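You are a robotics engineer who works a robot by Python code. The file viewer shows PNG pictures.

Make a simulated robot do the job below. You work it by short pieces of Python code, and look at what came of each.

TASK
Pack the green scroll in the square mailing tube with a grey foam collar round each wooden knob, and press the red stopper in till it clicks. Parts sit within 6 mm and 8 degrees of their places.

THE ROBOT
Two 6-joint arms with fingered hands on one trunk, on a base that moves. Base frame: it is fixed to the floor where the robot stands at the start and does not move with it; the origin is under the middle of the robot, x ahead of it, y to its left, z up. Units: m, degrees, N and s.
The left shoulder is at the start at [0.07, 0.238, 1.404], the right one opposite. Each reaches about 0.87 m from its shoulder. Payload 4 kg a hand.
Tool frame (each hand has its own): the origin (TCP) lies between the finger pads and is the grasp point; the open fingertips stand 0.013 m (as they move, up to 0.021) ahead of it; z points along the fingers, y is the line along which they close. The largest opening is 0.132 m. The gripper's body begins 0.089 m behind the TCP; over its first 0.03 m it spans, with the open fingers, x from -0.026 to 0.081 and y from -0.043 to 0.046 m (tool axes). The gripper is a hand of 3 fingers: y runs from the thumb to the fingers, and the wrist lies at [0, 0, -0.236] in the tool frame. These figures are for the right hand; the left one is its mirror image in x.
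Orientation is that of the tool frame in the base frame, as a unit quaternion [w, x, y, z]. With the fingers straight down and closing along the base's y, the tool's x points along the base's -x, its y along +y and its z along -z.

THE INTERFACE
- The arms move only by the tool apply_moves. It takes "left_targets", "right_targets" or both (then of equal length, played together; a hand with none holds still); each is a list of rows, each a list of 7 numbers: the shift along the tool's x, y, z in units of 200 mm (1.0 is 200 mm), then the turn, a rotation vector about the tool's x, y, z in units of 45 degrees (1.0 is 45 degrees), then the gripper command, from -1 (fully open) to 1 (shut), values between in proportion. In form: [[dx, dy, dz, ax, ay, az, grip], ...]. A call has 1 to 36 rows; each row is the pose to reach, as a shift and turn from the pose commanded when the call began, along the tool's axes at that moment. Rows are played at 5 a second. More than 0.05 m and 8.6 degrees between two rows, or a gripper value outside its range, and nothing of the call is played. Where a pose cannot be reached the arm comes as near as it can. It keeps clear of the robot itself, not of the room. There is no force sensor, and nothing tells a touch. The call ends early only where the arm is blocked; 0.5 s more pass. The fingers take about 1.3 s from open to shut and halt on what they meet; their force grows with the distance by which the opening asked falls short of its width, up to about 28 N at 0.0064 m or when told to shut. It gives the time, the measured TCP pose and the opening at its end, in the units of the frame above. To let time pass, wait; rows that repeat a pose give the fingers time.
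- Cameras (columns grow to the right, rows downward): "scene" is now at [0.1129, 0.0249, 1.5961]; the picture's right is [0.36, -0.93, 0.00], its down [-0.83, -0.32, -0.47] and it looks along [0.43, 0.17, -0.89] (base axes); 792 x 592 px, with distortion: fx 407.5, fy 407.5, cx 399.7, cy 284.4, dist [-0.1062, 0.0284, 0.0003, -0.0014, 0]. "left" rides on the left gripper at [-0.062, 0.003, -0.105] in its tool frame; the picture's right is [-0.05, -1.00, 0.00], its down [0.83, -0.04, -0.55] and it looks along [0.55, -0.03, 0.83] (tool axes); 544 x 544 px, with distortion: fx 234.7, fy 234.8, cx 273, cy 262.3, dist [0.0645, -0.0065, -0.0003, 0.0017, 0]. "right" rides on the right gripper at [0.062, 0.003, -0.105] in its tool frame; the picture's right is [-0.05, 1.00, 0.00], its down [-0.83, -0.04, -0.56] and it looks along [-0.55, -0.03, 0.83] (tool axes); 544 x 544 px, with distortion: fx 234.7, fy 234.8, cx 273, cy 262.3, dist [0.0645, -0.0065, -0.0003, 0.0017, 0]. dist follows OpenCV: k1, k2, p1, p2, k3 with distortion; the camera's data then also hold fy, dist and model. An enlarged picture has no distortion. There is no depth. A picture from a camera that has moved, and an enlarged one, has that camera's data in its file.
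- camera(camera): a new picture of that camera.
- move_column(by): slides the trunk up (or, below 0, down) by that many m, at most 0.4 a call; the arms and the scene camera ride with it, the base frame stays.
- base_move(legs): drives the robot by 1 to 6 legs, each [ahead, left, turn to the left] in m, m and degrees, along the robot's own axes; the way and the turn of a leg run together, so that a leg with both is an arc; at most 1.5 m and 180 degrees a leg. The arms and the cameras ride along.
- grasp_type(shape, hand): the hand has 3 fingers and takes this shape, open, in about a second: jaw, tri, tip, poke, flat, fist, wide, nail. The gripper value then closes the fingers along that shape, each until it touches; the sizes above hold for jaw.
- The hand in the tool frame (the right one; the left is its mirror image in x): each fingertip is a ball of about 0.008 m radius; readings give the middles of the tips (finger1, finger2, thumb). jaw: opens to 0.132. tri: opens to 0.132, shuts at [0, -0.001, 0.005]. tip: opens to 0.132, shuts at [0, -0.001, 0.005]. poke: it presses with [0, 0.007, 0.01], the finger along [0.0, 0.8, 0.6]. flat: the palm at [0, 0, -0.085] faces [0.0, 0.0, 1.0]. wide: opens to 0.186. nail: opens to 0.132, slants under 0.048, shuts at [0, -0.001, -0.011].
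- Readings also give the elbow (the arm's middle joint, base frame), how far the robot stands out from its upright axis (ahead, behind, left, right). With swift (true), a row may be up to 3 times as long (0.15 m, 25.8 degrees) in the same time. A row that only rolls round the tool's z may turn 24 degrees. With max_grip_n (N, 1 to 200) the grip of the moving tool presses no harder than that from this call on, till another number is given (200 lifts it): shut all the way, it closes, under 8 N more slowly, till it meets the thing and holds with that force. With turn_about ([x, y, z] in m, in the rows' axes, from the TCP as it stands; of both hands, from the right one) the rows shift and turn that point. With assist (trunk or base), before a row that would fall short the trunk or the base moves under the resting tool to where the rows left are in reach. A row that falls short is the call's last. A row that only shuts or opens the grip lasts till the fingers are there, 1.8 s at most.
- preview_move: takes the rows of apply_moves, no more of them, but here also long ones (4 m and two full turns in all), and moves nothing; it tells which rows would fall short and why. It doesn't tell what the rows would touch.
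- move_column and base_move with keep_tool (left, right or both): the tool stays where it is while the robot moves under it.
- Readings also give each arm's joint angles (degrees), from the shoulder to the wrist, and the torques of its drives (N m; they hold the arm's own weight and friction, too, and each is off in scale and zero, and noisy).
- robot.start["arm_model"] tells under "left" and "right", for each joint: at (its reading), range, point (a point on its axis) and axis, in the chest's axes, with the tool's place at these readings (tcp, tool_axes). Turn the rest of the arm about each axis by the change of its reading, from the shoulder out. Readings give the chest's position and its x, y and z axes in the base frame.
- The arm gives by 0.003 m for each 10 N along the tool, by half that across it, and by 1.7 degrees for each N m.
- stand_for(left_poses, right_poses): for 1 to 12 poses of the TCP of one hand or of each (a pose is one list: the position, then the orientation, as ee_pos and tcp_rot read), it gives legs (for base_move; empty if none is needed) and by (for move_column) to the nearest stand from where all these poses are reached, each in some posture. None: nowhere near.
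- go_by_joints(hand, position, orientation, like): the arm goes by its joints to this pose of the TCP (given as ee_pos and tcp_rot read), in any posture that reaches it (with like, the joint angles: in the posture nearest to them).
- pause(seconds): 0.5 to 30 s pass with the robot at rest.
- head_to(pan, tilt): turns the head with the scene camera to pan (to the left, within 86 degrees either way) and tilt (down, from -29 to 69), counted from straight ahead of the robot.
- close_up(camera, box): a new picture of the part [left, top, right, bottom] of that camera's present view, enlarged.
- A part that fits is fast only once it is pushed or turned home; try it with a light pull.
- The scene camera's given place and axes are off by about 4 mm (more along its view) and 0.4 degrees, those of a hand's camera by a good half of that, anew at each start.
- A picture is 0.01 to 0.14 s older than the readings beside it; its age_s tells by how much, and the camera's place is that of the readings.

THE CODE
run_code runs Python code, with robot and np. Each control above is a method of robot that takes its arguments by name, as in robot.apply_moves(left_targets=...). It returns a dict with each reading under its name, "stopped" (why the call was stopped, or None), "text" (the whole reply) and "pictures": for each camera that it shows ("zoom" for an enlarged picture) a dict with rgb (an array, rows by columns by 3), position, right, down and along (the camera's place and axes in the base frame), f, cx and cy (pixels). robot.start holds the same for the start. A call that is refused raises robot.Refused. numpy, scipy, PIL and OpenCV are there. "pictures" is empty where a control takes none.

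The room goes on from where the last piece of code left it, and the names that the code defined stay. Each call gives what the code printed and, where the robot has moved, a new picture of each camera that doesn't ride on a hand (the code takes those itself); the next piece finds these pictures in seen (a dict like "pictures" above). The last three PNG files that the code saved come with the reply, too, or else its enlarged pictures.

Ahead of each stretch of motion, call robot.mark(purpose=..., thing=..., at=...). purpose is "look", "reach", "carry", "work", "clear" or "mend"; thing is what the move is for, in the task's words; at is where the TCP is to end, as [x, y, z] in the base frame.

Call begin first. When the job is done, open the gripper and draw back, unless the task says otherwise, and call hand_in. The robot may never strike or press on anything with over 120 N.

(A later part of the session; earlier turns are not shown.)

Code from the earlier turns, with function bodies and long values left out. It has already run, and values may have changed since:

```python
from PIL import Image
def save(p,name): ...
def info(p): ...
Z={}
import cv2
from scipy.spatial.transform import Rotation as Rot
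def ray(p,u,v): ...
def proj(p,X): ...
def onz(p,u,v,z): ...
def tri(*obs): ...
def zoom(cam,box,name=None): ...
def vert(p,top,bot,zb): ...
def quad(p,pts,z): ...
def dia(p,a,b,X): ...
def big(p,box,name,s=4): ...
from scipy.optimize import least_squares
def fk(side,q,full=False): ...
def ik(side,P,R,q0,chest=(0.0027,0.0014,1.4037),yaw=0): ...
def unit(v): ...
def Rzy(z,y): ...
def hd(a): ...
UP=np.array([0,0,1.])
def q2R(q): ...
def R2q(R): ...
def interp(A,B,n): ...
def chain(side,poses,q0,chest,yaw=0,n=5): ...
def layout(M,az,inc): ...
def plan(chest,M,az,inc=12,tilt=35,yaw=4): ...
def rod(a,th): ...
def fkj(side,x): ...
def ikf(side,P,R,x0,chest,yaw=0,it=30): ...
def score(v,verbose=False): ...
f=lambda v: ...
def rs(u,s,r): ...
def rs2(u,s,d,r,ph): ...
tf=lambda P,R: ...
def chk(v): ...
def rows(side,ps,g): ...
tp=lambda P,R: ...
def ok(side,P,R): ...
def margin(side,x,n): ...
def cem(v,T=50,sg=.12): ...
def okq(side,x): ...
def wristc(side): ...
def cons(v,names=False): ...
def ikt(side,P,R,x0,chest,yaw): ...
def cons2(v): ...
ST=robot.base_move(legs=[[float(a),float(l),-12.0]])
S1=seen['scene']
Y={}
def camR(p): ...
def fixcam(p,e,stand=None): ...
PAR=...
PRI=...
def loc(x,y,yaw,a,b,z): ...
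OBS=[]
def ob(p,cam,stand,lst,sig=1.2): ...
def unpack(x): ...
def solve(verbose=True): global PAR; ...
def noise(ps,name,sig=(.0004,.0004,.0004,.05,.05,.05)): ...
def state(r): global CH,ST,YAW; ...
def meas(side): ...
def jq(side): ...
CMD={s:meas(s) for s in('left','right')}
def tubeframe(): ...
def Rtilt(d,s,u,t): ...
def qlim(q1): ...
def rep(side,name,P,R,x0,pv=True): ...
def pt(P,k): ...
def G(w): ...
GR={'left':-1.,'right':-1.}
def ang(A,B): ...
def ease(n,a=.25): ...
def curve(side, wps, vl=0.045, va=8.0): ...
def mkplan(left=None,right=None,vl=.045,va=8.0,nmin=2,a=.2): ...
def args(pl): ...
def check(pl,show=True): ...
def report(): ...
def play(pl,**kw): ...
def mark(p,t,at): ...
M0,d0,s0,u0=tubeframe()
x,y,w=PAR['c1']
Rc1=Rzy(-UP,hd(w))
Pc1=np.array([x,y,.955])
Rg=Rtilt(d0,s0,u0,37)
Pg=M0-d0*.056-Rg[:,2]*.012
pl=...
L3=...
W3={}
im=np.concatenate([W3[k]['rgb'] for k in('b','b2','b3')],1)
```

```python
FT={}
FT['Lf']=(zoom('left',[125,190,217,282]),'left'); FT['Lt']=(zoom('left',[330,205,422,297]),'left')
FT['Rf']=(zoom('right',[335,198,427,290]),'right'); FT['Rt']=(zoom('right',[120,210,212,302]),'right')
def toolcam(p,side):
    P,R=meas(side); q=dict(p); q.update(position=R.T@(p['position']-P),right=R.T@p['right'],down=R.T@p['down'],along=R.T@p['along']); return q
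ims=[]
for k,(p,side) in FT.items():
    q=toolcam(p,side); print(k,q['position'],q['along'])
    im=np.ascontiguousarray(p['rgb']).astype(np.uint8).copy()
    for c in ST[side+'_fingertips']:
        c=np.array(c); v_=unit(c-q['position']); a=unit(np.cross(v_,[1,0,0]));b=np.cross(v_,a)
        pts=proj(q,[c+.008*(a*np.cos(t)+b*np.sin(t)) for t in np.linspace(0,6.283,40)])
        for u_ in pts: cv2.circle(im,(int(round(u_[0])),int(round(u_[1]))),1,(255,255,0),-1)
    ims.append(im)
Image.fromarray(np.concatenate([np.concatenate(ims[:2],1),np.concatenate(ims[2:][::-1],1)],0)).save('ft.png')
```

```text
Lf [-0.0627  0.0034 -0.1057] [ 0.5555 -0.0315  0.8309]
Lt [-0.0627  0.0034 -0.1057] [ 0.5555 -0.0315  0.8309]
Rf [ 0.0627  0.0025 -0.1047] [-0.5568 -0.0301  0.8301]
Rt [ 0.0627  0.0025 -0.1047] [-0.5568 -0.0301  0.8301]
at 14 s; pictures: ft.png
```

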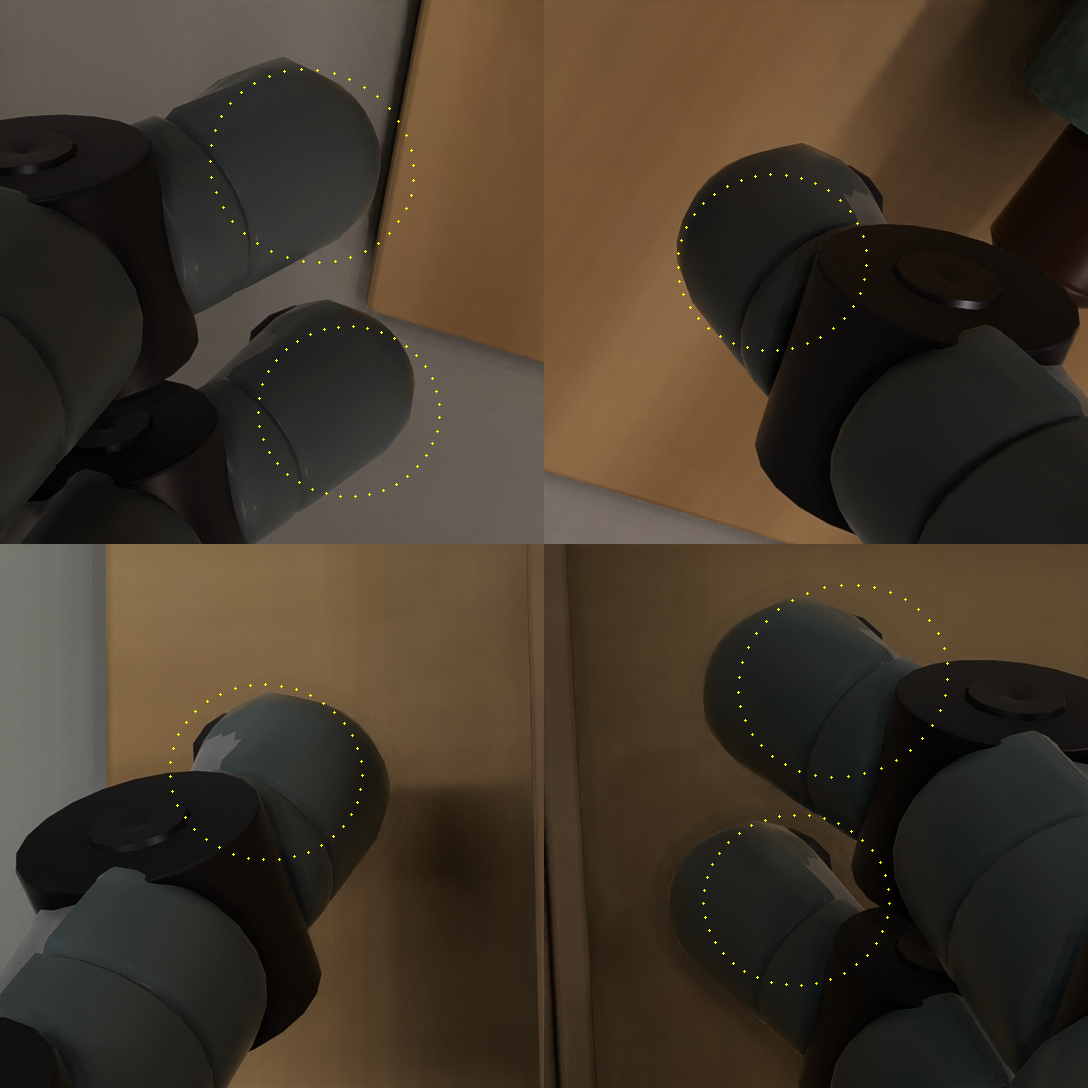

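```python
TIP=[]
def tipob(k,cam,i,pts,off):
    p,side=FT[k]; q=toolcam(p,side)
    for u,v in pts: TIP.append((q,cam,np.array(ST[side+'_fingertips'][i]),u-off[0],v-off[1]))
tipob('Lf','eL',0,[(380,160),(372,125),(345,90),(365,210)],(0,0));tipob('Lf','eL',1,[(414,380),(405,345),(380,320),(405,430)],(0,0))
tipob('Lt','eL',2,[(677,250),(690,200),(725,165),(690,300)],(544,0))
tipob('Rt','eR',2,[(389,785),(375,740),(340,710),(380,830)],(0,544));tipob('Rf','eR',0,[(704,690),(715,645),(750,613),(715,735)],(544,544));tipob('Rf','eR',1,[(670,900),(685,855),(720,828),(680,940)],(544,544))
PAR['rt']=np.array([.008]);PRI['rt']=None; del PRI['rt']
EXTRA=[]
def tipres(P):
    r=[]
    for q,cam,c,u,v in TIP:
        o,d=ray(fixcam(q,P[cam]),u,v); r.append((np.linalg.norm(np.cross(c-o,d))-P['rt'][0])/.0008)
    return r+[(P['rt'][0]-.008)/.0004]
EXTRA.append(tipres)
def solve(verbose=True):
    global PAR
    def res(x):
        P=unpack(x); r=[];cc={}
        for p,cam,stand,k,uv,sig in OBS:
            key=id(p)
            if key not in cc:
                e=P[cam]+P.get(p.get('_n'),0); cc[key]=fixcam(p,e,P['s0'] if stand==0 else None)
            c=cc[key]; X=pt(P,k)-c['position']
            if 'dist' in c: uvp=proj(c,pt(P,k))[0]
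            else: z=X@c['along']; uvp=np.array([c['f']*(X@c['right'])/z+c['cx'],c['f']*(X@c['down'])/z+c['cy']])
            r+=list((uvp-uv)/sig)
        for k in PRI: r+=list(P[k]/PRI[k])
        for fn in EXTRA: r+=list(fn(P))
        return np.array(r)
    x0=np.concatenate([PAR[k] for k in PAR]); s=least_squares(res,x0,x_scale='jac',loss='soft_l1',max_nfev=25)
    PAR=unpack(s.x); sd=unpack(np.sqrt(np.diag(np.linalg.pinv(s.jac.T@s.jac,rcond=1e-18))))
    if verbose:
        for k in PAR:
            if not k.startswith('n'): print(k,PAR[k],'+-',sd[k])
        r=s.fun[:2*len(OBS)].reshape(-1,2); print('rms',r.std(),[(OBS[i][3],OBS[i][1],np.round(r[i],1)) for i in range(len(OBS)) if np.abs(r[i]).max()>2.2])
PRI['eR']=PRI['eL']=[.0016,.0016,.004,.17,.17,.17]
ob(W3['b'],'eL',1,[(('b',1,1),223,250)],2);ob(W3['b2'],'eL',1,[(('b',-1,1),972-544,312)],2);ob(W3['b3'],'eR',1,[(('b',-1,-1),1351-1088,258)],2)
solve(); print(np.round(tipres(PAR),1))
for side,X in(('left',np.r_[PAR['c1'][:2],PAR['zb'][0]+PAR['cs'][1]]),('right',tubeframe()[0])):
    P,R=meas(side); print(side,X,R.T@(X-P))
```

```text
eS [ 0.0012 -0.0002 -0.0022 -0.1156 -0.0893 -0.3428] +- [0.0013 0.0012 0.0011 0.0749 0.0788 0.065 ]
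eR [ 0.0003  0.0005 -0.0073  0.2911  0.0213  0.0555] +- [0.0004 0.0005 0.0011 0.1089 0.0787 0.0779]
eL [ 0.0008  0.0012  0.0026 -0.0572  0.2306  0.2137] +- [0.0005 0.0006 0.0011 0.1516 0.1387 0.1077]
s0 [-0.0005  0.0003  0.0023] +- [0.0006 0.0008 0.0561]
zb [0.8617] +- [0.001]
board [0.4715 0.306  4.1931 0.4174 0.7174] +- [0.0005 0.0005 0.0717 0.0005 0.0009]
tube [0.3144 0.032  4.1742 0.3707 0.0576] +- [0.0005 0.0005 0.0793 0.0005 0.0002]
c1 [ 0.6003  0.6047 21.6085] +- [0.0005 0.0007 0.1603]
c2 [ 0.6209  0.4427 43.6569] +- [0.0005 0.0006 0.2984]
cs [0.0498 0.023 ] +- [0.0002 0.0003]
st [ 0.5975  0.2921 -8.3489  0.0575  0.0119] +- [0.0006 0.0005 0.253  0.0003 0.0006]
lab [ 0.2139  0.2897 -0.0239  0.024 ] +- [0.0003 0.0004 0.0002 0.0002]
sc [0.4849 0.4182 4.0888 0.3504 0.0234] +- [0.0008 0.0008 0.1901 0.0011 0.0008]
plug [0.0503] +- [0.0006]
han [0.0104 0.0383 0.0273] +- [0.0005 0.0005 0.0006]
rt [0.008] +- [0.0003]
rms 0.6381258399215465 [(('t', 1, -1, 1), 'eR', array([2.3, 0.4]))]
[-0.6 -1.  -1.4 -0.1  0.1  0.9  1.  -0.5 -0.6 -0.5 -0.1  0.1  0.3 -0.  -0.3  1.1 -0.2  0.6  0.7 -0.6  0.3  0.4  0.3  0.2  0. ]
left [0.6003 0.6047 0.8847] [ 0.0035 -0.001   0.0704]
right [0.3144 0.032  0.8904] [0.0496 0.0003 0.0439]
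at 14 s; pictures: none, as the robot has not moved
```

```python
def comp(side,P,R):
    Pm,Rm=meas(side); return np.array(P)-(Pm-CMD[side][0]),R
x,y,w=PAR['c1']; Rc1=Rzy(-UP,hd(w)); Pc1=np.array([x,y,.885])+hd(w)*.001
P_,R_=comp('left',Pc1,Rc1)
pl=mkplan(left=[(P_,R_,G(.068))],vl=.016,nmin=6); n=len(pl['left'])
pl['right']=[(CMD['right'][0],CMD['right'][1],g) for g in np.r_[np.linspace(GR['right'],G(.055),n)[1:],1]]
mark('reach','square mailing tube and first grey foam collar',Pc1); play(pl)
print(ST['left_fingertips'],ST['right_fingertips'])
p=zoom('left',[172,150,372,350],'a'); Wc=p
R4=robot.camera(camera='right')['pictures']['right']; save(R4,'R4.png')
```

```text
left at [0.6034 0.6049 0.8982] err mm [ 3.7 -1.7 13.3] deg [-0.47  1.15 -0.42] w 0.0674 q [ 35.7  26.1  46.2  21.4 -86.4  15.4]
right at [0.3793 0.0349 0.8964] err mm [-0.1 -0.3 -0.3] deg [ 0.05 -0.13  0.16] w 0.0511 q [  42.2  -14.7   31.6  -13.4 -111.9  -93.5]
t 16.3 chest [-0.0369  0.249   1.4053] stopped None
["left joints allow a turn about the tool's z of: [180.0, -150.0]", "right joints allow a turn about the tool's z of: [260.0, -70.0]"]
[[-0.0125, 0.0426, 0.0047], [0.0126, 0.0423, 0.0054], [0.0001, -0.042, 0.0046]] [[0.0122, 0.0316, 0.0057], [-0.0131, 0.0331, 0.0055], [0.0006, -0.0352, 0.0038]]
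at 16 s; pictures: scene, a.png, R4.png
```

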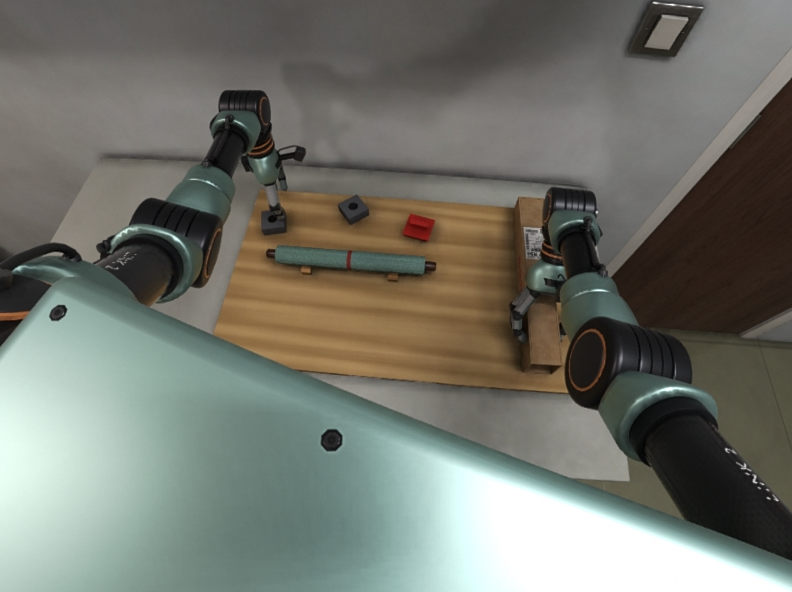

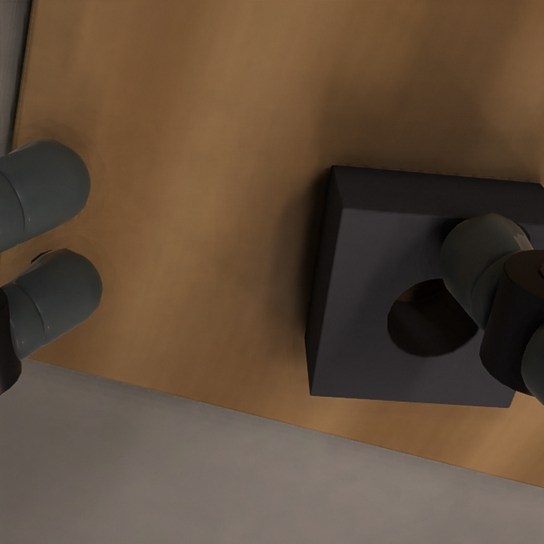

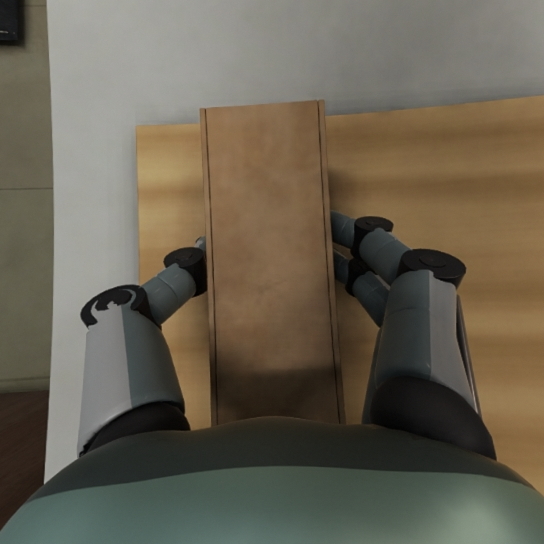

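```python
a=zoom('scene',[215,160,347,259],'a'); b=zoom('scene',[470,280,602,379],'b'); c=zoom('right',[150,90,400,340],'c')
print(ST['left_joint torques'],ST['right_joint torques'])
print(np.round(np.array(args.__call__({'left':pl['left']})['left_targets']),3))
```

```text
[2.61, 1.35, 0.77, -1.31, 0.43, 0.22, 0.21] [14.06, -4.08, -0.3, 5.27, 0.02, -0.64, 0.03]
[[-0.016 -0.001 -0.317  0.     0.     0.004 -0.263]
 [-0.012 -0.001 -0.246  0.     0.     0.003 -0.211]
 [-0.009 -0.001 -0.175  0.     0.     0.002 -0.159]
 [-0.005 -0.    -0.104  0.     0.     0.001 -0.107]
 [-0.002 -0.    -0.033  0.     0.     0.    -0.055]
 [ 0.     0.     0.     0.     0.     0.    -0.03 ]]
at 16 s; pictures: a.png, b.png, c.png
```

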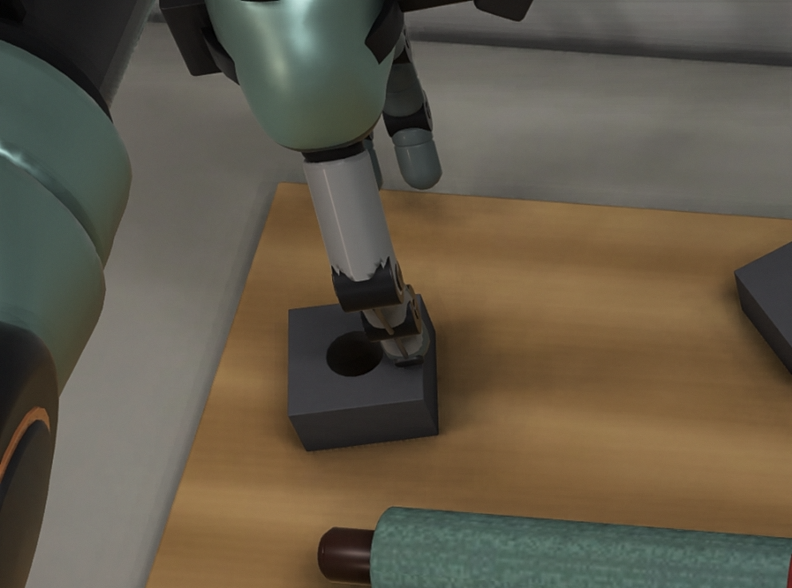

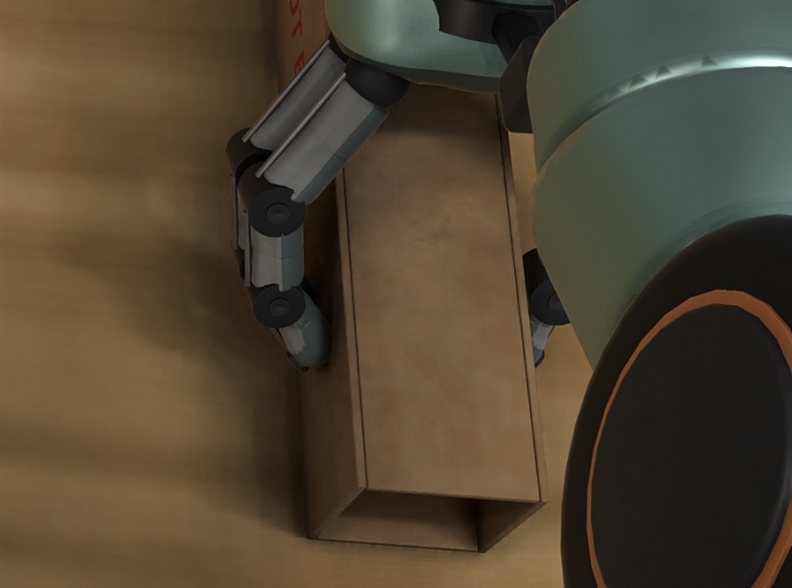

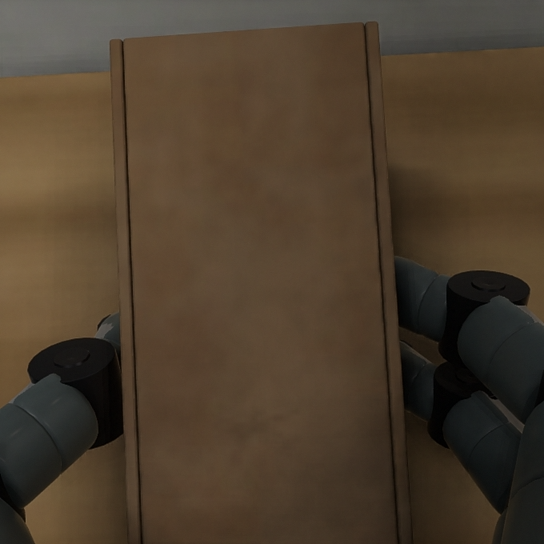

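```python
def cam(p,name): return fixcam(p,PAR[name])
zt=PAR['zb'][0]+PAR['cs'][1]
print('scene',quad(cam(a,'eS'),[(289,416),(437,400),(421,296),(289,310)],zt))
q=cam(Wc,'eL'); A_=[onz(q,u,v,zt) for u,v in[(342,208),(310,395),(509,407)]]; cen=(A_[0]+A_[2])/2; e=A_[1]-A_[2]; w=np.degrees(np.arctan2(e[1],e[0])); print('left',cen,w,np.linalg.norm(e))
Rc1=Rzy(-UP,hd(w)); Pc1=np.r_[cen[:2],.925]
P0=CMD['left'][0]
pl=mkplan(left=[(np.r_[P0[:2]+[.002,-.001],.908],CMD['left'][1],GR['left']),(np.r_[P0[:2]*.7+cen[:2]*.3,.922],Rc1,G(.08)),(Pc1-np.array([.0015,-.0016,0]),Rc1,G(.095))],vl=.014,nmin=6)
for p,r,g in pl['left']: print(np.round(p,4),round(.066*(1-g),4))
check(pl,False)
```

```text
scene (array([0.559 , 0.6091, 0.8847]), array([0.0548, 0.0504, 0.0501, 0.05  ]), array([ -72.8066,   23.8989,  107.2494, -161.3939]))
left [0.5615 0.6093 0.8847] 18.149345452977336 0.049262102275681396
[0.6007 0.6062 0.8898] 0.068
[0.6017 0.6056 0.9021] 0.068
[0.5992 0.6059 0.914 ] 0.0705
[0.5894 0.6073 0.9216] 0.0791
[0.5771 0.6088 0.924 ] 0.0869
[0.5649 0.6103 0.9249] 0.0929
[0.56   0.6109 0.925 ] 0.095
left rows 7 min q2 margin 40.0 max|q6| 94 min q4 46 max err 0.1 min z 0.890
['every row is in reach']
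at 16 s; pictures: scene
```

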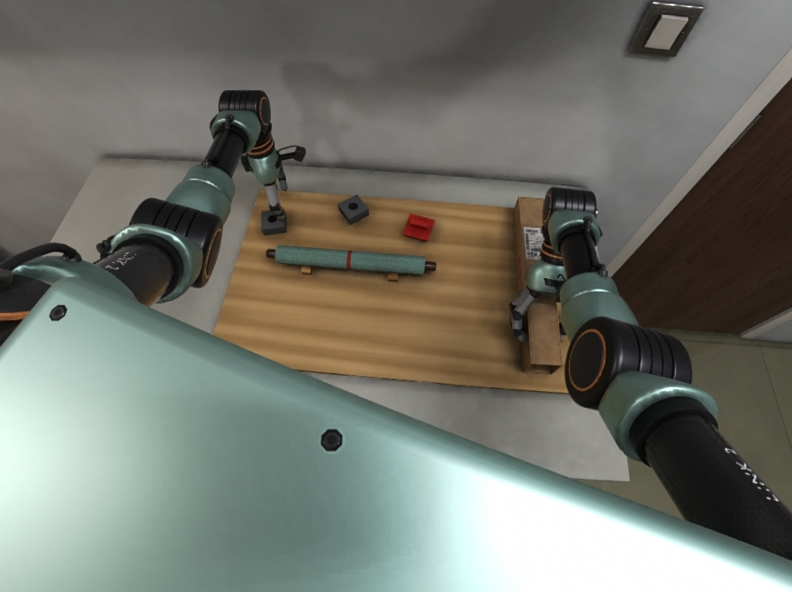

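```python
mark('mend','first grey foam collar',Pc1); play(pl)
print(ST['left_fingertips'],ST['right_fingertips'])
Wc=zoom('left',[202,148,342,288],'a')
```

```text
left at [0.5587 0.6106 0.9263] err mm [-1.3 -0.3  1.3] deg [-0.19  0.13 -0.01] w 0.0913 q [ 21.4  31.9  71.1  29.7 -95.1  20.3]
right at [0.381  0.0362 0.8947] err mm [ 1.6  1.  -2. ] deg [ 0.01 -0.02  0.05] w 0.0513 q [  42.   -14.8   32.1  -13.5 -112.1  -93.6]
t 19.0 chest [-0.0336  0.2511  1.4047] stopped None
["left joints allow a turn about the tool's z of: [190.0, -150.0]"]
[[-0.0123, 0.055, 0.0043], [0.012, 0.0547, 0.0047], [-0.0003, -0.0575, 0.0049]] [[0.0122, 0.0316, 0.0057], [-0.0131, 0.0331, 0.0055], [0.0006, -0.0352, 0.0038]]
at 19 s; pictures: scene, a.png
```

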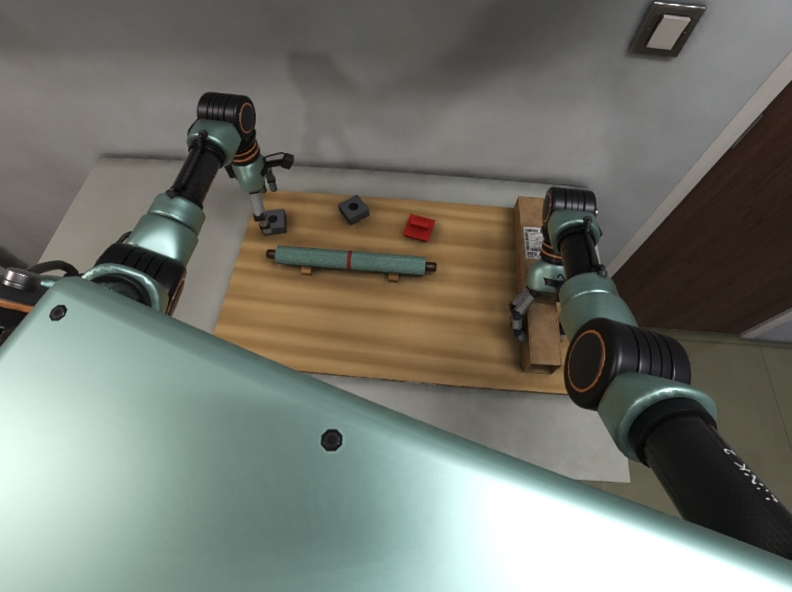

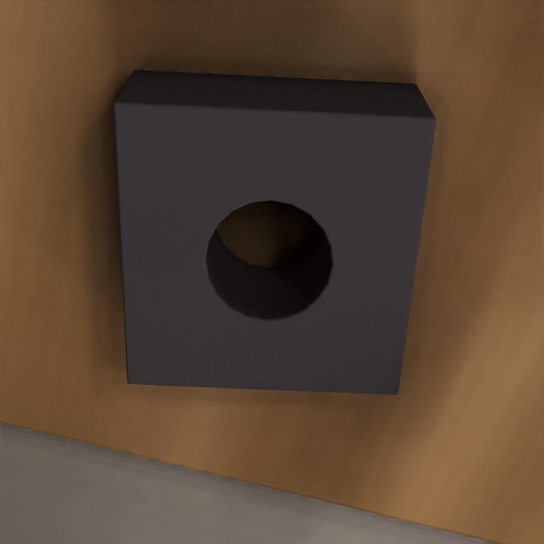

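```python
q=cam(Wc,'eL'); cen,ed,an=quad(q,[(435.5,118),(399,394),(127,383),(115,102)],zt); print(cen,ed,an)
w=np.mean([(an[0]-90),(an[1]),(an[2]+90),(an[3]+180)%360]); print(w)
Rc1=Rzy(-UP,hd(w)); Pc1=np.r_[cen[:2],.885]+hd(w)*.001
P_=Pc1-np.array([0,-.0005,.0005])
pl=mkplan(left=[(P_,Rc1,GR['left'])],vl=.011,nmin=5)
mark('mend','first grey foam collar',Pc1); play(pl)
Wc=zoom('left',[172,160,372,360],'a')
```

```text
[0.5585 0.6107 0.8847] [0.0492 0.0496 0.0492 0.049 ] [ 108.6895   17.9775  -72.0649 -161.9313]
18.167695919196117
left at [0.5581 0.6114 0.8855] err mm [-1.3 -0.1  1. ] deg [-0.12  0.23 -0.03] w 0.0913 q [ 21.7  29.5  64.2  27.3 -88.8  17.7]
right at [0.381  0.0362 0.8947] err mm [ 1.6  1.  -2. ] deg [ 0.01 -0.02  0.05] w 0.0513 q [  42.   -14.8   32.1  -13.5 -112.1  -93.6]
t 20.4 chest [-0.0335  0.251   1.4047] stopped None
["left joints allow a turn about the tool's z of: [190.0, -150.0]"]
at 20 s; pictures: scene, a.png
```

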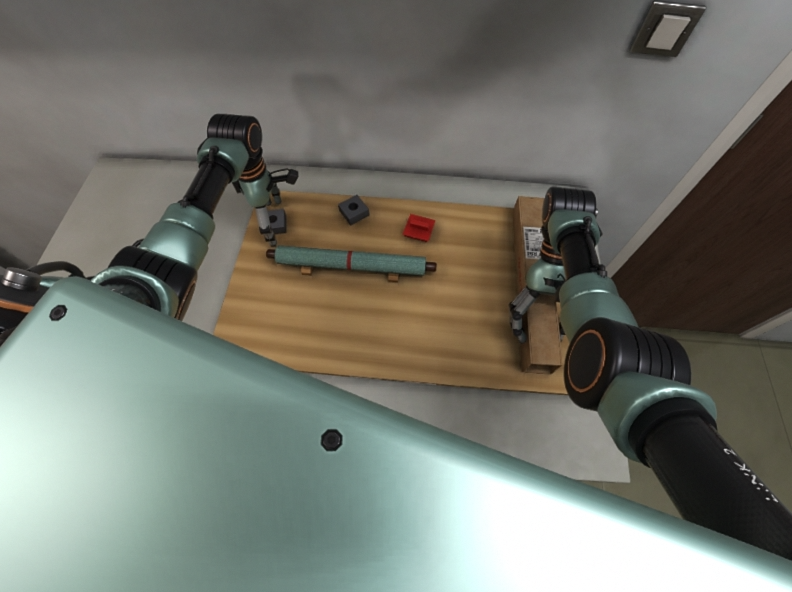

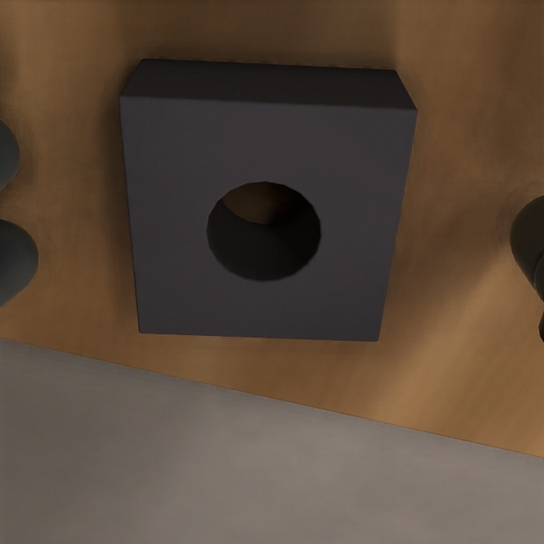

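```python
q=cam(Wc,'eL'); cen,ed,an=quad(q,[(417,109),(380,341),(139,333),(120,96)],zt); print(cen,ed,an)
dz=(q['position'][2]-zt)*(1-.0498/ed.mean()); print('top height by size',zt+dz)
P_=CMD['left'][0]+np.array([0,0,min(0,zt+dz-.8853)]).clip(-.002,0)
print(P_-CMD['left'][0])
pl={'left':[(P_,Rc1,G(.07)),(P_,Rc1,1.)]}
mark('reach','first grey foam collar',P_); play(pl,max_grip_n=10)
print(ST['left_fingertips'])
Wc=zoom('left',[172,160,372,360],'a')
```

```text
[0.5592 0.6098 0.8847] [0.0493 0.0497 0.0491 0.0487] [ 108.9794   18.077   -72.1482 -161.7922]
top height by size 0.8834018272028685
[ 0.      0.     -0.0019]
left at [0.5576 0.6105 0.8838] err mm [-1.8 -1.   1.2] deg [-0.19  0.13 -0.03] w 0.0462 q [ 21.7  29.3  63.8  27.2 -88.5  17.7]
right at [0.381  0.0362 0.8947] err mm [ 1.6  1.  -2. ] deg [ 0.01 -0.02  0.05] w 0.0513 q [  42.   -14.8   32.1  -13.5 -112.1  -93.6]
t 23.1 chest [-0.0335  0.251   1.4047] stopped None
["left joints allow a turn about the tool's z of: [190.0, -150.0]"]
[[-0.0126, 0.029, 0.0047], [0.0128, 0.0296, 0.0051], [-0.0006, -0.0338, 0.0043]]
at 23 s; pictures: scene, a.png
```

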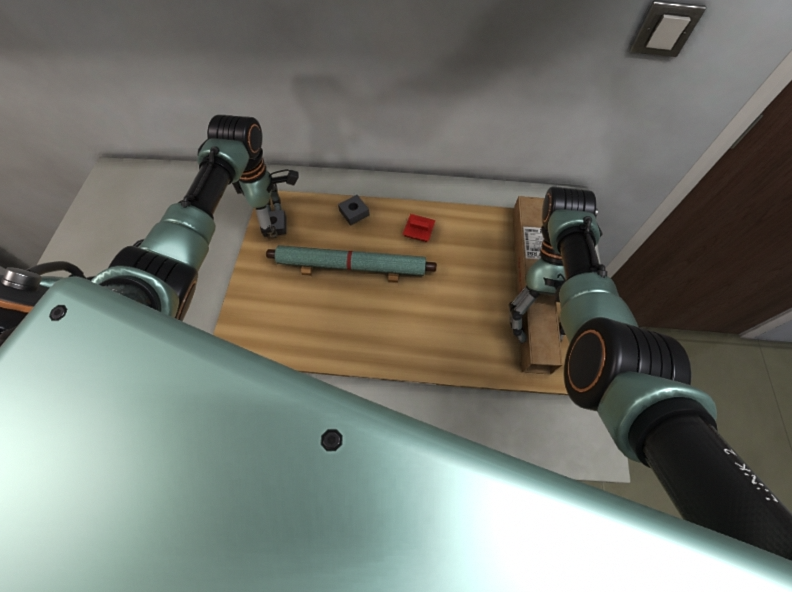

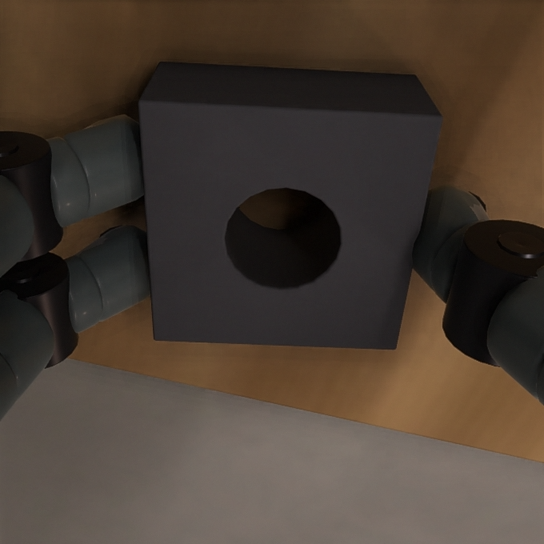

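```python
# precise tool pose from the hand camera's given pose
TC={}
for side,ps in(('left',[(L3,None)]),):
    pass
def camtool(side):
    p=robot.camera(camera=side)['pictures'][side]; P,R=meas(side); return R.T@(p['position']-P),R.T@camR(p)
print(camtool('left'),camtool('right'))
def pnp(p,X,uv,R0,t0):
    def res(x):
        R=cv2.Rodrigues(x[3:])[0]@R0; return (proj(p,np.asarray(X)@R.T+x[:3])-uv).ravel()
    s=least_squares(res,np.r_[t0,0,0,0],x_scale=[.001]*3+[.01]*3); return s.x[:3],cv2.Rodrigues(s.x[3:])[0]@R0,s.fun
CS=.0495;CT=.023
qT=toolcam(cam(Wc,'eL'),'left'); h=CS/2
t_,R_,r_=pnp(qT,[[-h,h,0],[-h,-h,0],[h,-h,0],[h,h,0],[-h,h,CT],[-h,-h,CT]],np.array([(139,99),(442,115),(397,349),(153,340),(160,61),(415,74)]),np.eye(3),np.zeros(3))
print('collar in tool',t_,np.degrees(cv2.Rodrigues(R_)[0].ravel()),np.round(r_,1))
zb=.8605
print('board thickness',vert(cam(Z['Lc'],'eL'),(286,294),(259,275),zb-.012),vert(cam(Z['Rc'],'eR'),(376,125),(339,138),zb-.012))
print('table corners',onz(cam(Y['far'],'eS'),675,53,zb-.012),onz(cam(S1,'eS'),630,481,zb-.012))
x,y,w,a,b=PAR['board']; print('board right edge',loc(x,y,w,-a/2,-b/2,zb),loc(x,y,w,a/2,-b/2,zb))
Pm,Rm=meas('right'); q=cam(c,'eR')
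M0,d0,s0,u0=tubeframe()
A_=[onz(q,u,v,zb+.0576) for u,v in[(110,39),(378,21),(128,540),(411,540)]]; print([Rm.T@(p-Pm) for p in A_], A_)
```

```text
(array([-0.0628,  0.003 , -0.1047]), array([[-0.0522,  0.8308,  0.5542],
       [-0.9986, -0.0451, -0.0265],
       [ 0.003 , -0.5548,  0.832 ]])) (array([ 0.0625,  0.0026, -0.1072]), array([[-0.0507, -0.8307, -0.5544],
       [ 0.9987, -0.0428, -0.0271],
       [-0.0013, -0.5551,  0.8318]]))
collar in tool [-0.0007 -0.0027 -0.0007] [-0.1992  0.7219  0.0914] [-0.3  0.   0.4 -0.8 -1.2 -0.1  0.9 -0.1 -0.7  0.4  0.9  0.7]
board thickness (array([0.237 , 0.6468, 0.8485]), array([0.237 , 0.6468, 0.8596])) (array([ 0.2904, -0.0671,  0.8485]), array([ 0.29  , -0.0672,  0.8591]))
table corners [ 0.8045 -0.0986  0.8485] [ 0.1504 -0.1449  0.8485]
board right edge [ 0.2896 -0.0669  0.8605] [ 0.7059 -0.0364  0.8605]
[array([ 0.0674, -0.0317,  0.0215]), array([0.0677, 0.026 , 0.0217]), array([-0.0176, -0.0305, -0.0425]), array([-0.0192,  0.0266, -0.0437])] [array([ 0.3168, -0.0004,  0.9181]), array([0.312 , 0.057 , 0.9181]), array([0.4228, 0.0088, 0.9181]), array([0.4205, 0.0659, 0.9181])]
at 23 s; pictures: none, as the robot has not moved
```

```python
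def evalhold(mx,my,az,inc=12,zm=.945,ph=18,r2=0,gap=.055,show=True):
    M,d,s,u=layout([mx,my,zm],az,inc); Ri=Rzy(-d,s); out=[]
    Rh=Rtilt(d,s,u,37)
    a=[40,10,50,0,-90,0];b=[20,30,60,100,-85,0];c_=[20,15,90,20,-100,10]
    for side,n,P,R,x0 in(('right','hold',M-Rh@np.array([.0502,-.0029,.0446]),Rh,[40,-5,40,40,-85,-10]),('left','c1in',M+d*.01,Ri,b),('left','c1pre',M+d*.07,Ri,b),('left','scpre',M+d*.26,rs2(u,s,d,r2,ph),c_),('left','scin',M+d*gap,rs2(u,s,d,r2,ph),a),('left','c2pre',M+d*.23-u*.015,Ri,b)):
        x,e,el=ikf(side,P,R,x0,CH,YAW); out.append(f'{n} q4 {x[2]:.0f} q6 {x[4]:.0f} m {x[1]-qlim(x[0]):.1f}'+(' X' if e>1e-3 else ''))
    print(mx,my,az,ph,r2,' | '.join(out))
for mx,my,az in((.52,.19,90),(.525,.195,88),(.53,.195,90),(.52,.20,86),(.52,.20,92)):
    evalhold(mx,my,az)
evalhold(.525,.195,88,r2=6); evalhold(.525,.195,88,ph=12,gap=.07)
```

```text
0.52 0.19 90 18 0 hold q4 33 q6 -87 m 11.4 | c1in q4 51 q6 -79 m 15.7 | c1pre q4 55 q6 -82 m 21.7 | scpre q4 96 q6 -114 m 26.3 | scin q4 80 q6 -103 m -3.7 | c2pre q4 47 q6 -94 m 38.3
0.525 0.195 88 18 0 hold q4 36 q6 -86 m 10.4 | c1in q4 45 q6 -81 m 17.4 | c1pre q4 49 q6 -85 m 23.0 | scpre q4 92 q6 -113 m 27.2 | scin q4 78 q6 -103 m -2.2 | c2pre q4 36 q6 -98 m 39.6
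0.53 0.195 90 18 0 hold q4 23 q6 -83 m 12.4 | c1in q4 47 q6 -79 m 17.1 | c1pre q4 51 q6 -83 m 22.6 | scpre q4 93 q6 -113 m 27.1 | scin q4 78 q6 -103 m -1.8 | c2pre q4 42 q6 -95 m 39.0
0.52 0.2 86 18 0 hold q4 44 q6 -87 m 8.4 | c1in q4 44 q6 -83 m 18.1 | c1pre q4 47 q6 -88 m 23.8 | scpre q4 91 q6 -112 m 28.0 | scin q4 79 q6 -104 m -2.0 | c2pre q4 27 q6 -102 m 41.0
0.52 0.2 92 18 0 hold q4 26 q6 -85 m 11.5 | c1in q4 54 q6 -77 m 16.2 | c1pre q4 58 q6 -81 m 22.8 | scpre q4 98 q6 -113 m 28.4 | scin q4 81 q6 -104 m -3.1 | c2pre q4 52 q6 -91 m 39.9
0.525 0.195 88 18 6 hold q4 36 q6 -86 m 10.4 | c1in q4 45 q6 -81 m 17.4 | c1pre q4 49 q6 -85 m 23.0 | scpre q4 98 q6 -108 m 27.6 | scin q4 84 q6 -99 m -5.3 | c2pre q4 36 q6 -98 m 39.6
0.525 0.195 88 12 0 hold q4 36 q6 -86 m 10.4 | c1in q4 45 q6 -81 m 17.4 | c1pre q4 49 q6 -85 m 23.0 | scpre q4 92 q6 -115 m 23.2 | scin q4 78 q6 -105 m -3.3 | c2pre q4 36 q6 -98 m 39.6
at 23 s; pictures: none, as the robot has not moved
```

```python
for mx,my,az in((.53,.215,89),(.535,.22,88),(.53,.225,90),(.535,.225,90),(.54,.22,88)):
    evalhold(mx,my,az,ph=18,gap=.06)
evalhold(.535,.22,89,ph=18,gap=.06,r2=3);evalhold(.535,.22,89,ph=12,gap=.07,r2=3)
```

```text
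0.53 0.215 89 18 0 hold q4 30 q6 -83 m 9.4 | c1in q4 45 q6 -82 m 19.3 | c1pre q4 49 q6 -86 m 25.0 | scpre q4 92 q6 -112 m 30.4 | scin q4 80 q6 -104 m 1.0 | c2pre q4 33 q6 -99 m 41.6
0.535 0.22 88 18 0 hold q4 29 q6 -82 m 9.0 | c1in q4 41 q6 -83 m 20.6 | c1pre q4 44 q6 -87 m 26.2 | scpre q4 89 q6 -111 m 31.2 | scin q4 79 q6 -104 m 2.3 | c2pre q4 15 q6 -103 m 44.0
0.53 0.225 90 18 0 hold q4 26 q6 -82 m 9.1 | c1in q4 47 q6 -81 m 19.9 | c1pre q4 50 q6 -85 m 25.7 | scpre q4 93 q6 -111 m 32.1 | scin q4 81 q6 -105 m 1.9 | c2pre q4 35 q6 -99 m 42.1
0.535 0.225 90 18 0 hold q4 18 q6 -79 m 10.3 | c1in q4 45 q6 -81 m 20.3 | c1pre q4 48 q6 -85 m 26.0 | scpre q4 92 q6 -111 m 32.0 | scin q4 80 q6 -105 m 2.5 | c2pre q4 31 q6 -99 m 42.5
0.54 0.22 88 18 0 hold q4 24 q6 -80 m 9.9 | c1in q4 38 q6 -83 m 21.1 | c1pre q4 41 q6 -88 m 26.6 | scpre q4 88 q6 -111 m 31.3 | scin q4 77 q6 -104 m 2.9 | c2pre q4 3 q6 -103 m 45.5 X
0.535 0.22 89 18 3 hold q4 25 q6 -81 m 9.8 | c1in q4 43 q6 -82 m 20.2 | c1pre q4 46 q6 -86 m 25.8 | scpre q4 94 q6 -109 m 31.4 | scin q4 82 q6 -103 m 0.7 | c2pre q4 27 q6 -101 m 42.6
0.535 0.22 89 12 3 hold q4 25 q6 -81 m 9.8 | c1in q4 43 q6 -82 m 20.2 | c1pre q4 46 q6 -86 m 25.8 | scpre q4 94 q6 -112 m 27.2 | scin q4 81 q6 -104 m -1.1 | c2pre q4 27 q6 -101 m 42.6
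at 23 s; pictures: none, as the robot has not moved
```

```python
ZB=.8603;ZT=.849;TW=.0576;TL=.3707
mT=np.array([.0502,-.0029,.0446])       # mouth centre in the right tool frame
def tubepose(az,inc):
    _,d,s,u=layout([0,0,0],az,inc); return d,s,u,Rtilt(d,s,u,37)
def fromwrist(Wxy,az,inc,hend):
    d,s,u,R=tubepose(az,inc); off=R@(mT+[0,0,.2363])
    zm=hend+TL*d[2]+TW/2*u[2]; Wz=zm-off[2]; P=np.r_[Wxy,Wz]+R[:,2]*.2363
    return P,R
MH,dH,sH,uH=layout([.528,.222,.949],89,11.5); RH=Rtilt(dH,sH,uH,37); PH=MH-RH@mT
W0=CMD['right'][0]-CMD['right'][1][:,2]*.2363; W1=PH-RH[:,2]*.2363; print(W0,W1)
wr=[]
for xy,az,inc,h in(((W0[0]+.009,W0[1]-.003),182,.3,ZB+.011),((W0[0]+.016,W0[1]-.013),168,1.5,ZB+.017),((W0[0]+.016,W0[1]-.025),148,4,ZB+.018),((W0[0]+.012,W0[1]-.036),125,7,ZB+.014),((W1[0],W1[1]+.002),103,10,ZB+.002)):
    P,R=fromwrist(xy,az,inc,h); wr.append((P,R,1.))
wr.append((PH,RH,1.))
RI=Rzy(-dH,sH); Ppre=MH+dH*(.0223+.035)+sH*.0027
Pl=CMD['left'][0]
def slerp(A,B,s): return Rot.from_rotvec(Rot.from_matrix(B@A.T).as_rotvec()*s).as_matrix()@A
wl=[(Pl+[0,-.003,.035],slerp(Rc1,RI,.03),1.),(np.array([.55,.52,.97]),slerp(Rc1,RI,.35),1.),(np.array([.535,.38,.98]),slerp(Rc1,RI,.8),1.),(Ppre,RI,1.)]
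pl=mkplan(left=wl,right=wr,vl=.035,va=6.5)
check(pl)
for P,R,g in pl['right']:
    M=P+R@mT; d=R@np.array([.7986,0,.6018]); u=R@np.array([.6018,0,-.7986]); print(np.round(M,3),np.round(M-d*TL-u*TW/2,3))
```

```text
[0.5212 0.0458 1.0854] [ 0.5266 -0.0217  1.0975]
l [0.559 0.611 0.888] [ 22.  29.  63.  27. -89.  17.   0.  40.]
l [0.559 0.611 0.902] [ 22.  31.  66.  29. -91.  18.   0.  41.]
l [0.559 0.605 0.927] [ 21.  33.  70.  35. -93.  19.   0.  43.]
l [0.557 0.587 0.945] [ 20.  35.  73.  43. -94.  20.   0.  45.]
l [0.555 0.565 0.957] [ 19.  36.  75.  50. -94.  20.   0.  46.]
l [0.553 0.543 0.965] [ 18.  37.  77.  56. -93.  20.   0.  46.]
l [0.55  0.521 0.97 ] [ 17.  37.  77.  62. -91.  19.   0.  46.]
l [0.548 0.5   0.973] [ 16.  36.  77.  68. -89.  17.   0.  46.]
l [0.545 0.479 0.975] [ 15.  36.  76.  73. -88.  14.   0.  45.]
l [0.542 0.458 0.977] [ 15.  35.  75.  78. -87.  11.   0.  44.]
l [0.54  0.435 0.979] [ 15.  33.  73.  82. -86.   8.   0.  42.]
l [0.537 0.411 0.98 ] [ 15.  30.  71.  86. -85.   4.   0.  40.]
l [0.535 0.384 0.98 ] [ 16.  27.  68.  89. -85.   1.   0.  37.]
l [0.534 0.353 0.978] [ 17.  24.  64.  91. -85.  -4.   0.  33.]
l [0.533 0.322 0.971] [ 19.  20.  58.  92. -85.  -9.   0.  29.]
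l [0.532 0.297 0.965] [ 21.  16.  53.  93. -85. -13.   0.  26.]
l [0.532 0.283 0.962] [ 22.  15.  50.  93. -85. -16.   0.  25.]
l [0.532 0.278 0.96 ] [ 23.  14.  48.  93. -85. -17.   0.  25.]
r [0.383 0.036 0.901] [  43.  -15.   31.  -13. -112.  -93.    0.    2.]
r [0.388 0.04  0.909] [  45.  -14.   29.  -10. -113.  -90.    0.    3.]
r [0.391 0.049 0.915] [  46.  -14.   28.   -7. -113.  -85.    0.    3.]
r [0.393 0.061 0.919] [  46.  -14.   29.   -2. -113.  -78.    0.    4.]
r [0.396 0.074 0.924] [  46.  -13.   29.    2. -114.  -72.    0.    4.]
r [0.4   0.087 0.928] [  46.  -13.   30.    7. -114.  -65.    0.    4.]
r [0.404 0.1   0.933] [  45.  -13.   32.   11. -114.  -58.    0.    4.]
r [0.411 0.113 0.936] [  44.  -13.   34.   15. -113.  -52.    0.    4.]
r [0.419 0.127 0.94 ] [  44.  -13.   35.   20. -111.  -45.    0.    4.]
r [0.43  0.139 0.943] [  43.  -12.   36.   23. -109.  -39.    0.    4.]
r [0.441 0.145 0.946] [  43.  -12.   37.   27. -107.  -34.    0.    5.]
r [0.454 0.146 0.947] [  42.  -11.   38.   31. -105.  -29.    0.    6.]
r [0.468 0.147 0.948] [  42.  -10.   39.   34. -101.  -24.    0.    6.]
r [0.484 0.148 0.949] [ 41.  -9.  39.  37. -98. -20.   0.   7.]
r [0.501 0.151 0.947] [ 41.  -9.  39.  39. -93. -16.   0.   7.]
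r [0.517 0.153 0.944] [ 42.  -9.  37.  41. -89. -13.   0.   8.]
r [0.526 0.155 0.942] [ 43.  -9.  35.  42. -86. -12.   0.   8.]
r [0.53  0.155 0.941] [ 43.  -9.  35.  42. -85. -12.   0.   8.]
['every row is in reach']
[0.316 0.029 0.896] [0.686 0.052 0.866]
[0.321 0.036 0.904] [0.692 0.041 0.873]
[0.324 0.051 0.91 ] [0.693 0.022 0.876]
[0.326 0.071 0.915] [0.69  0.001 0.877]
[0.331 0.091 0.921] [ 0.684 -0.019  0.878]
[0.337 0.111 0.926] [ 0.675 -0.038  0.879]
[0.345 0.131 0.932] [ 0.663 -0.055  0.878]
[0.355 0.151 0.936] [ 0.649 -0.069  0.878]
[0.368 0.171 0.941] [ 0.635 -0.08   0.877]
[0.384 0.189 0.945] [ 0.621 -0.09   0.876]
[0.401 0.199 0.949] [ 0.604 -0.104  0.874]
[0.42  0.204 0.951] [ 0.587 -0.118  0.871]
[0.441 0.209 0.953] [ 0.571 -0.129  0.867]
[0.464 0.212 0.955] [ 0.555 -0.137  0.863]
[0.489 0.216 0.954] [ 0.54  -0.139  0.858]
[0.511 0.22  0.952] [ 0.529 -0.138  0.852]
[0.523 0.221 0.95 ] [ 0.524 -0.136  0.848]
[0.528 0.222 0.949] [ 0.522 -0.135  0.847]
at 23 s; pictures: scene
```

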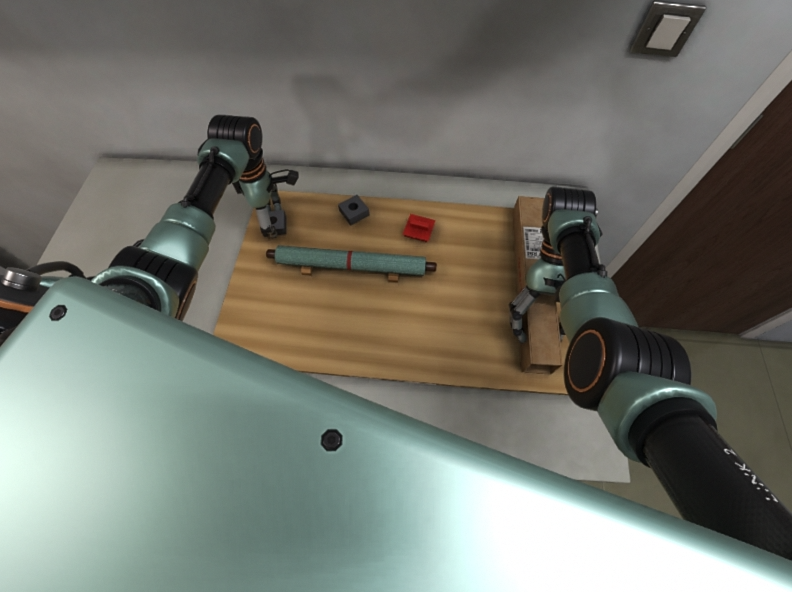

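```python
pl=mkplan(left=wl[:1],right=wr[:1],vl=.015,va=6.5,nmin=3)
mark('carry','square mailing tube and first grey foam collar',PH); play(pl)
c2=zoom('right',[150,90,400,340],'c'); Wc2=zoom('left',[172,160,372,360],'a')
```

```text
left at [0.5575 0.6073 0.921 ] err mm [-1.9 -1.2  3.4] deg [-0.09  0.13  0.13] w 0.046 q [ 20.6  32.4  70.5  32.5 -93.5  19.5]
right at [0.3881 0.0384 0.9077] err mm [1.  0.6 0.6] deg [-0.03  0.15  0.07] w 0.051 q [  44.5  -14.6   29.6  -11.4 -112.5  -91.1]
t 24.2 chest [-0.0334  0.2511  1.4047] stopped None
["left joints allow a turn about the tool's z of: [190.0, -150.0]", "right joints allow a turn about the tool's z of: [260.0, -80.0]"]
at 24 s; pictures: scene, c.png, a.png
```

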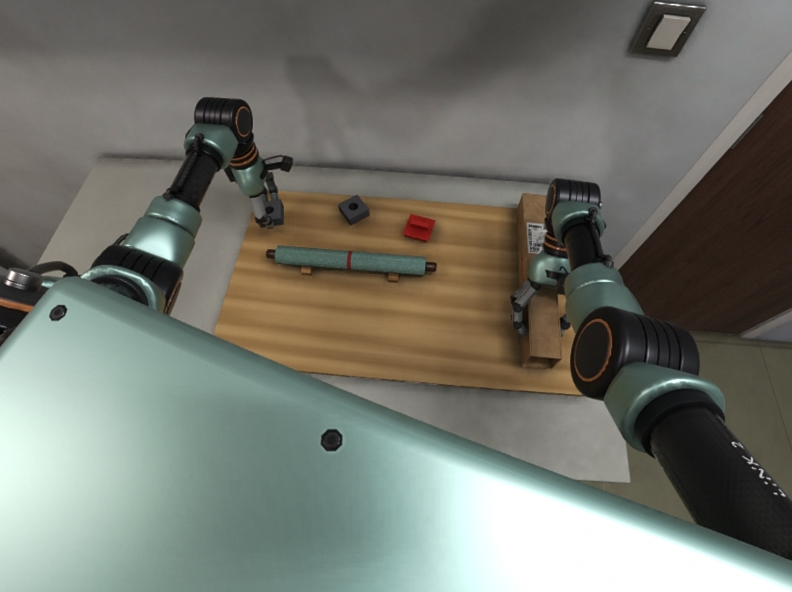

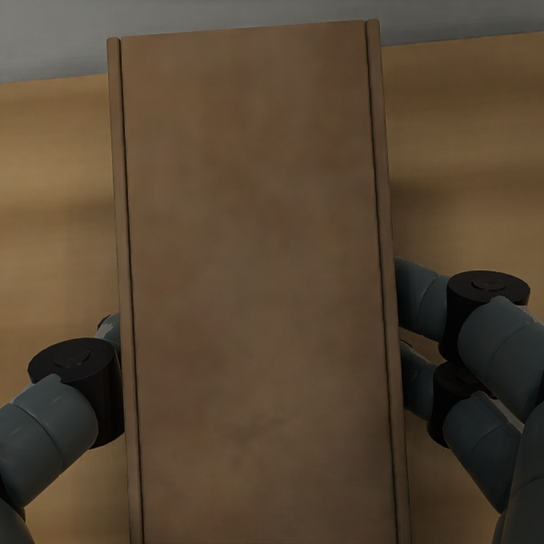

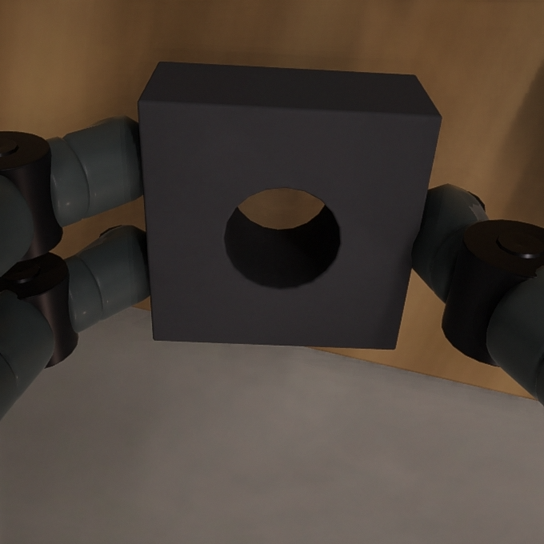

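```python
pl=mkplan(left=wl[1:],right=wr[1:],vl=.035,va=6.5)
if check(pl,False):
    mark('carry','square mailing tube and first grey foam collar',Ppre); play(pl)
    Lp=robot.camera(camera='left')['pictures']['left']; Rp=robot.camera(camera='right')['pictures']['right']; save(Lp,'L.png'); save(Rp,'R.png')
```

```text
left rows 17 min q2 margin 24.5 max|q6| 94 min q4 48 max err 0.1 min z 0.920
right rows 17 min q2 margin 2.5 max|q6| 114 min q4 29 max err 0.0 min z 0.908
['every row is in reach']
left at [0.5311 0.2762 0.9631] err mm [-0.6 -1.9  2.7] deg [ 0.09  0.11 -0.14] w 0.046 q [ 22.2  14.1  50.3  92.9 -85.3 -15.9]
right at [0.5291 0.156  0.94  ] err mm [-0.6  0.7 -1. ] deg [-0.34  0.15  0.09] w 0.0513 q [ 41.8  -8.7  36.9  41.7 -85.5 -10.8]
t 28.7 chest [-0.034   0.2502  1.4057] stopped None
["left joints allow a turn about the tool's z of: [150.0, -180.0]", "right joints allow a turn about the tool's z of: [180.0, -160.0]"]
at 29 s; pictures: scene, L.png, R.png
```

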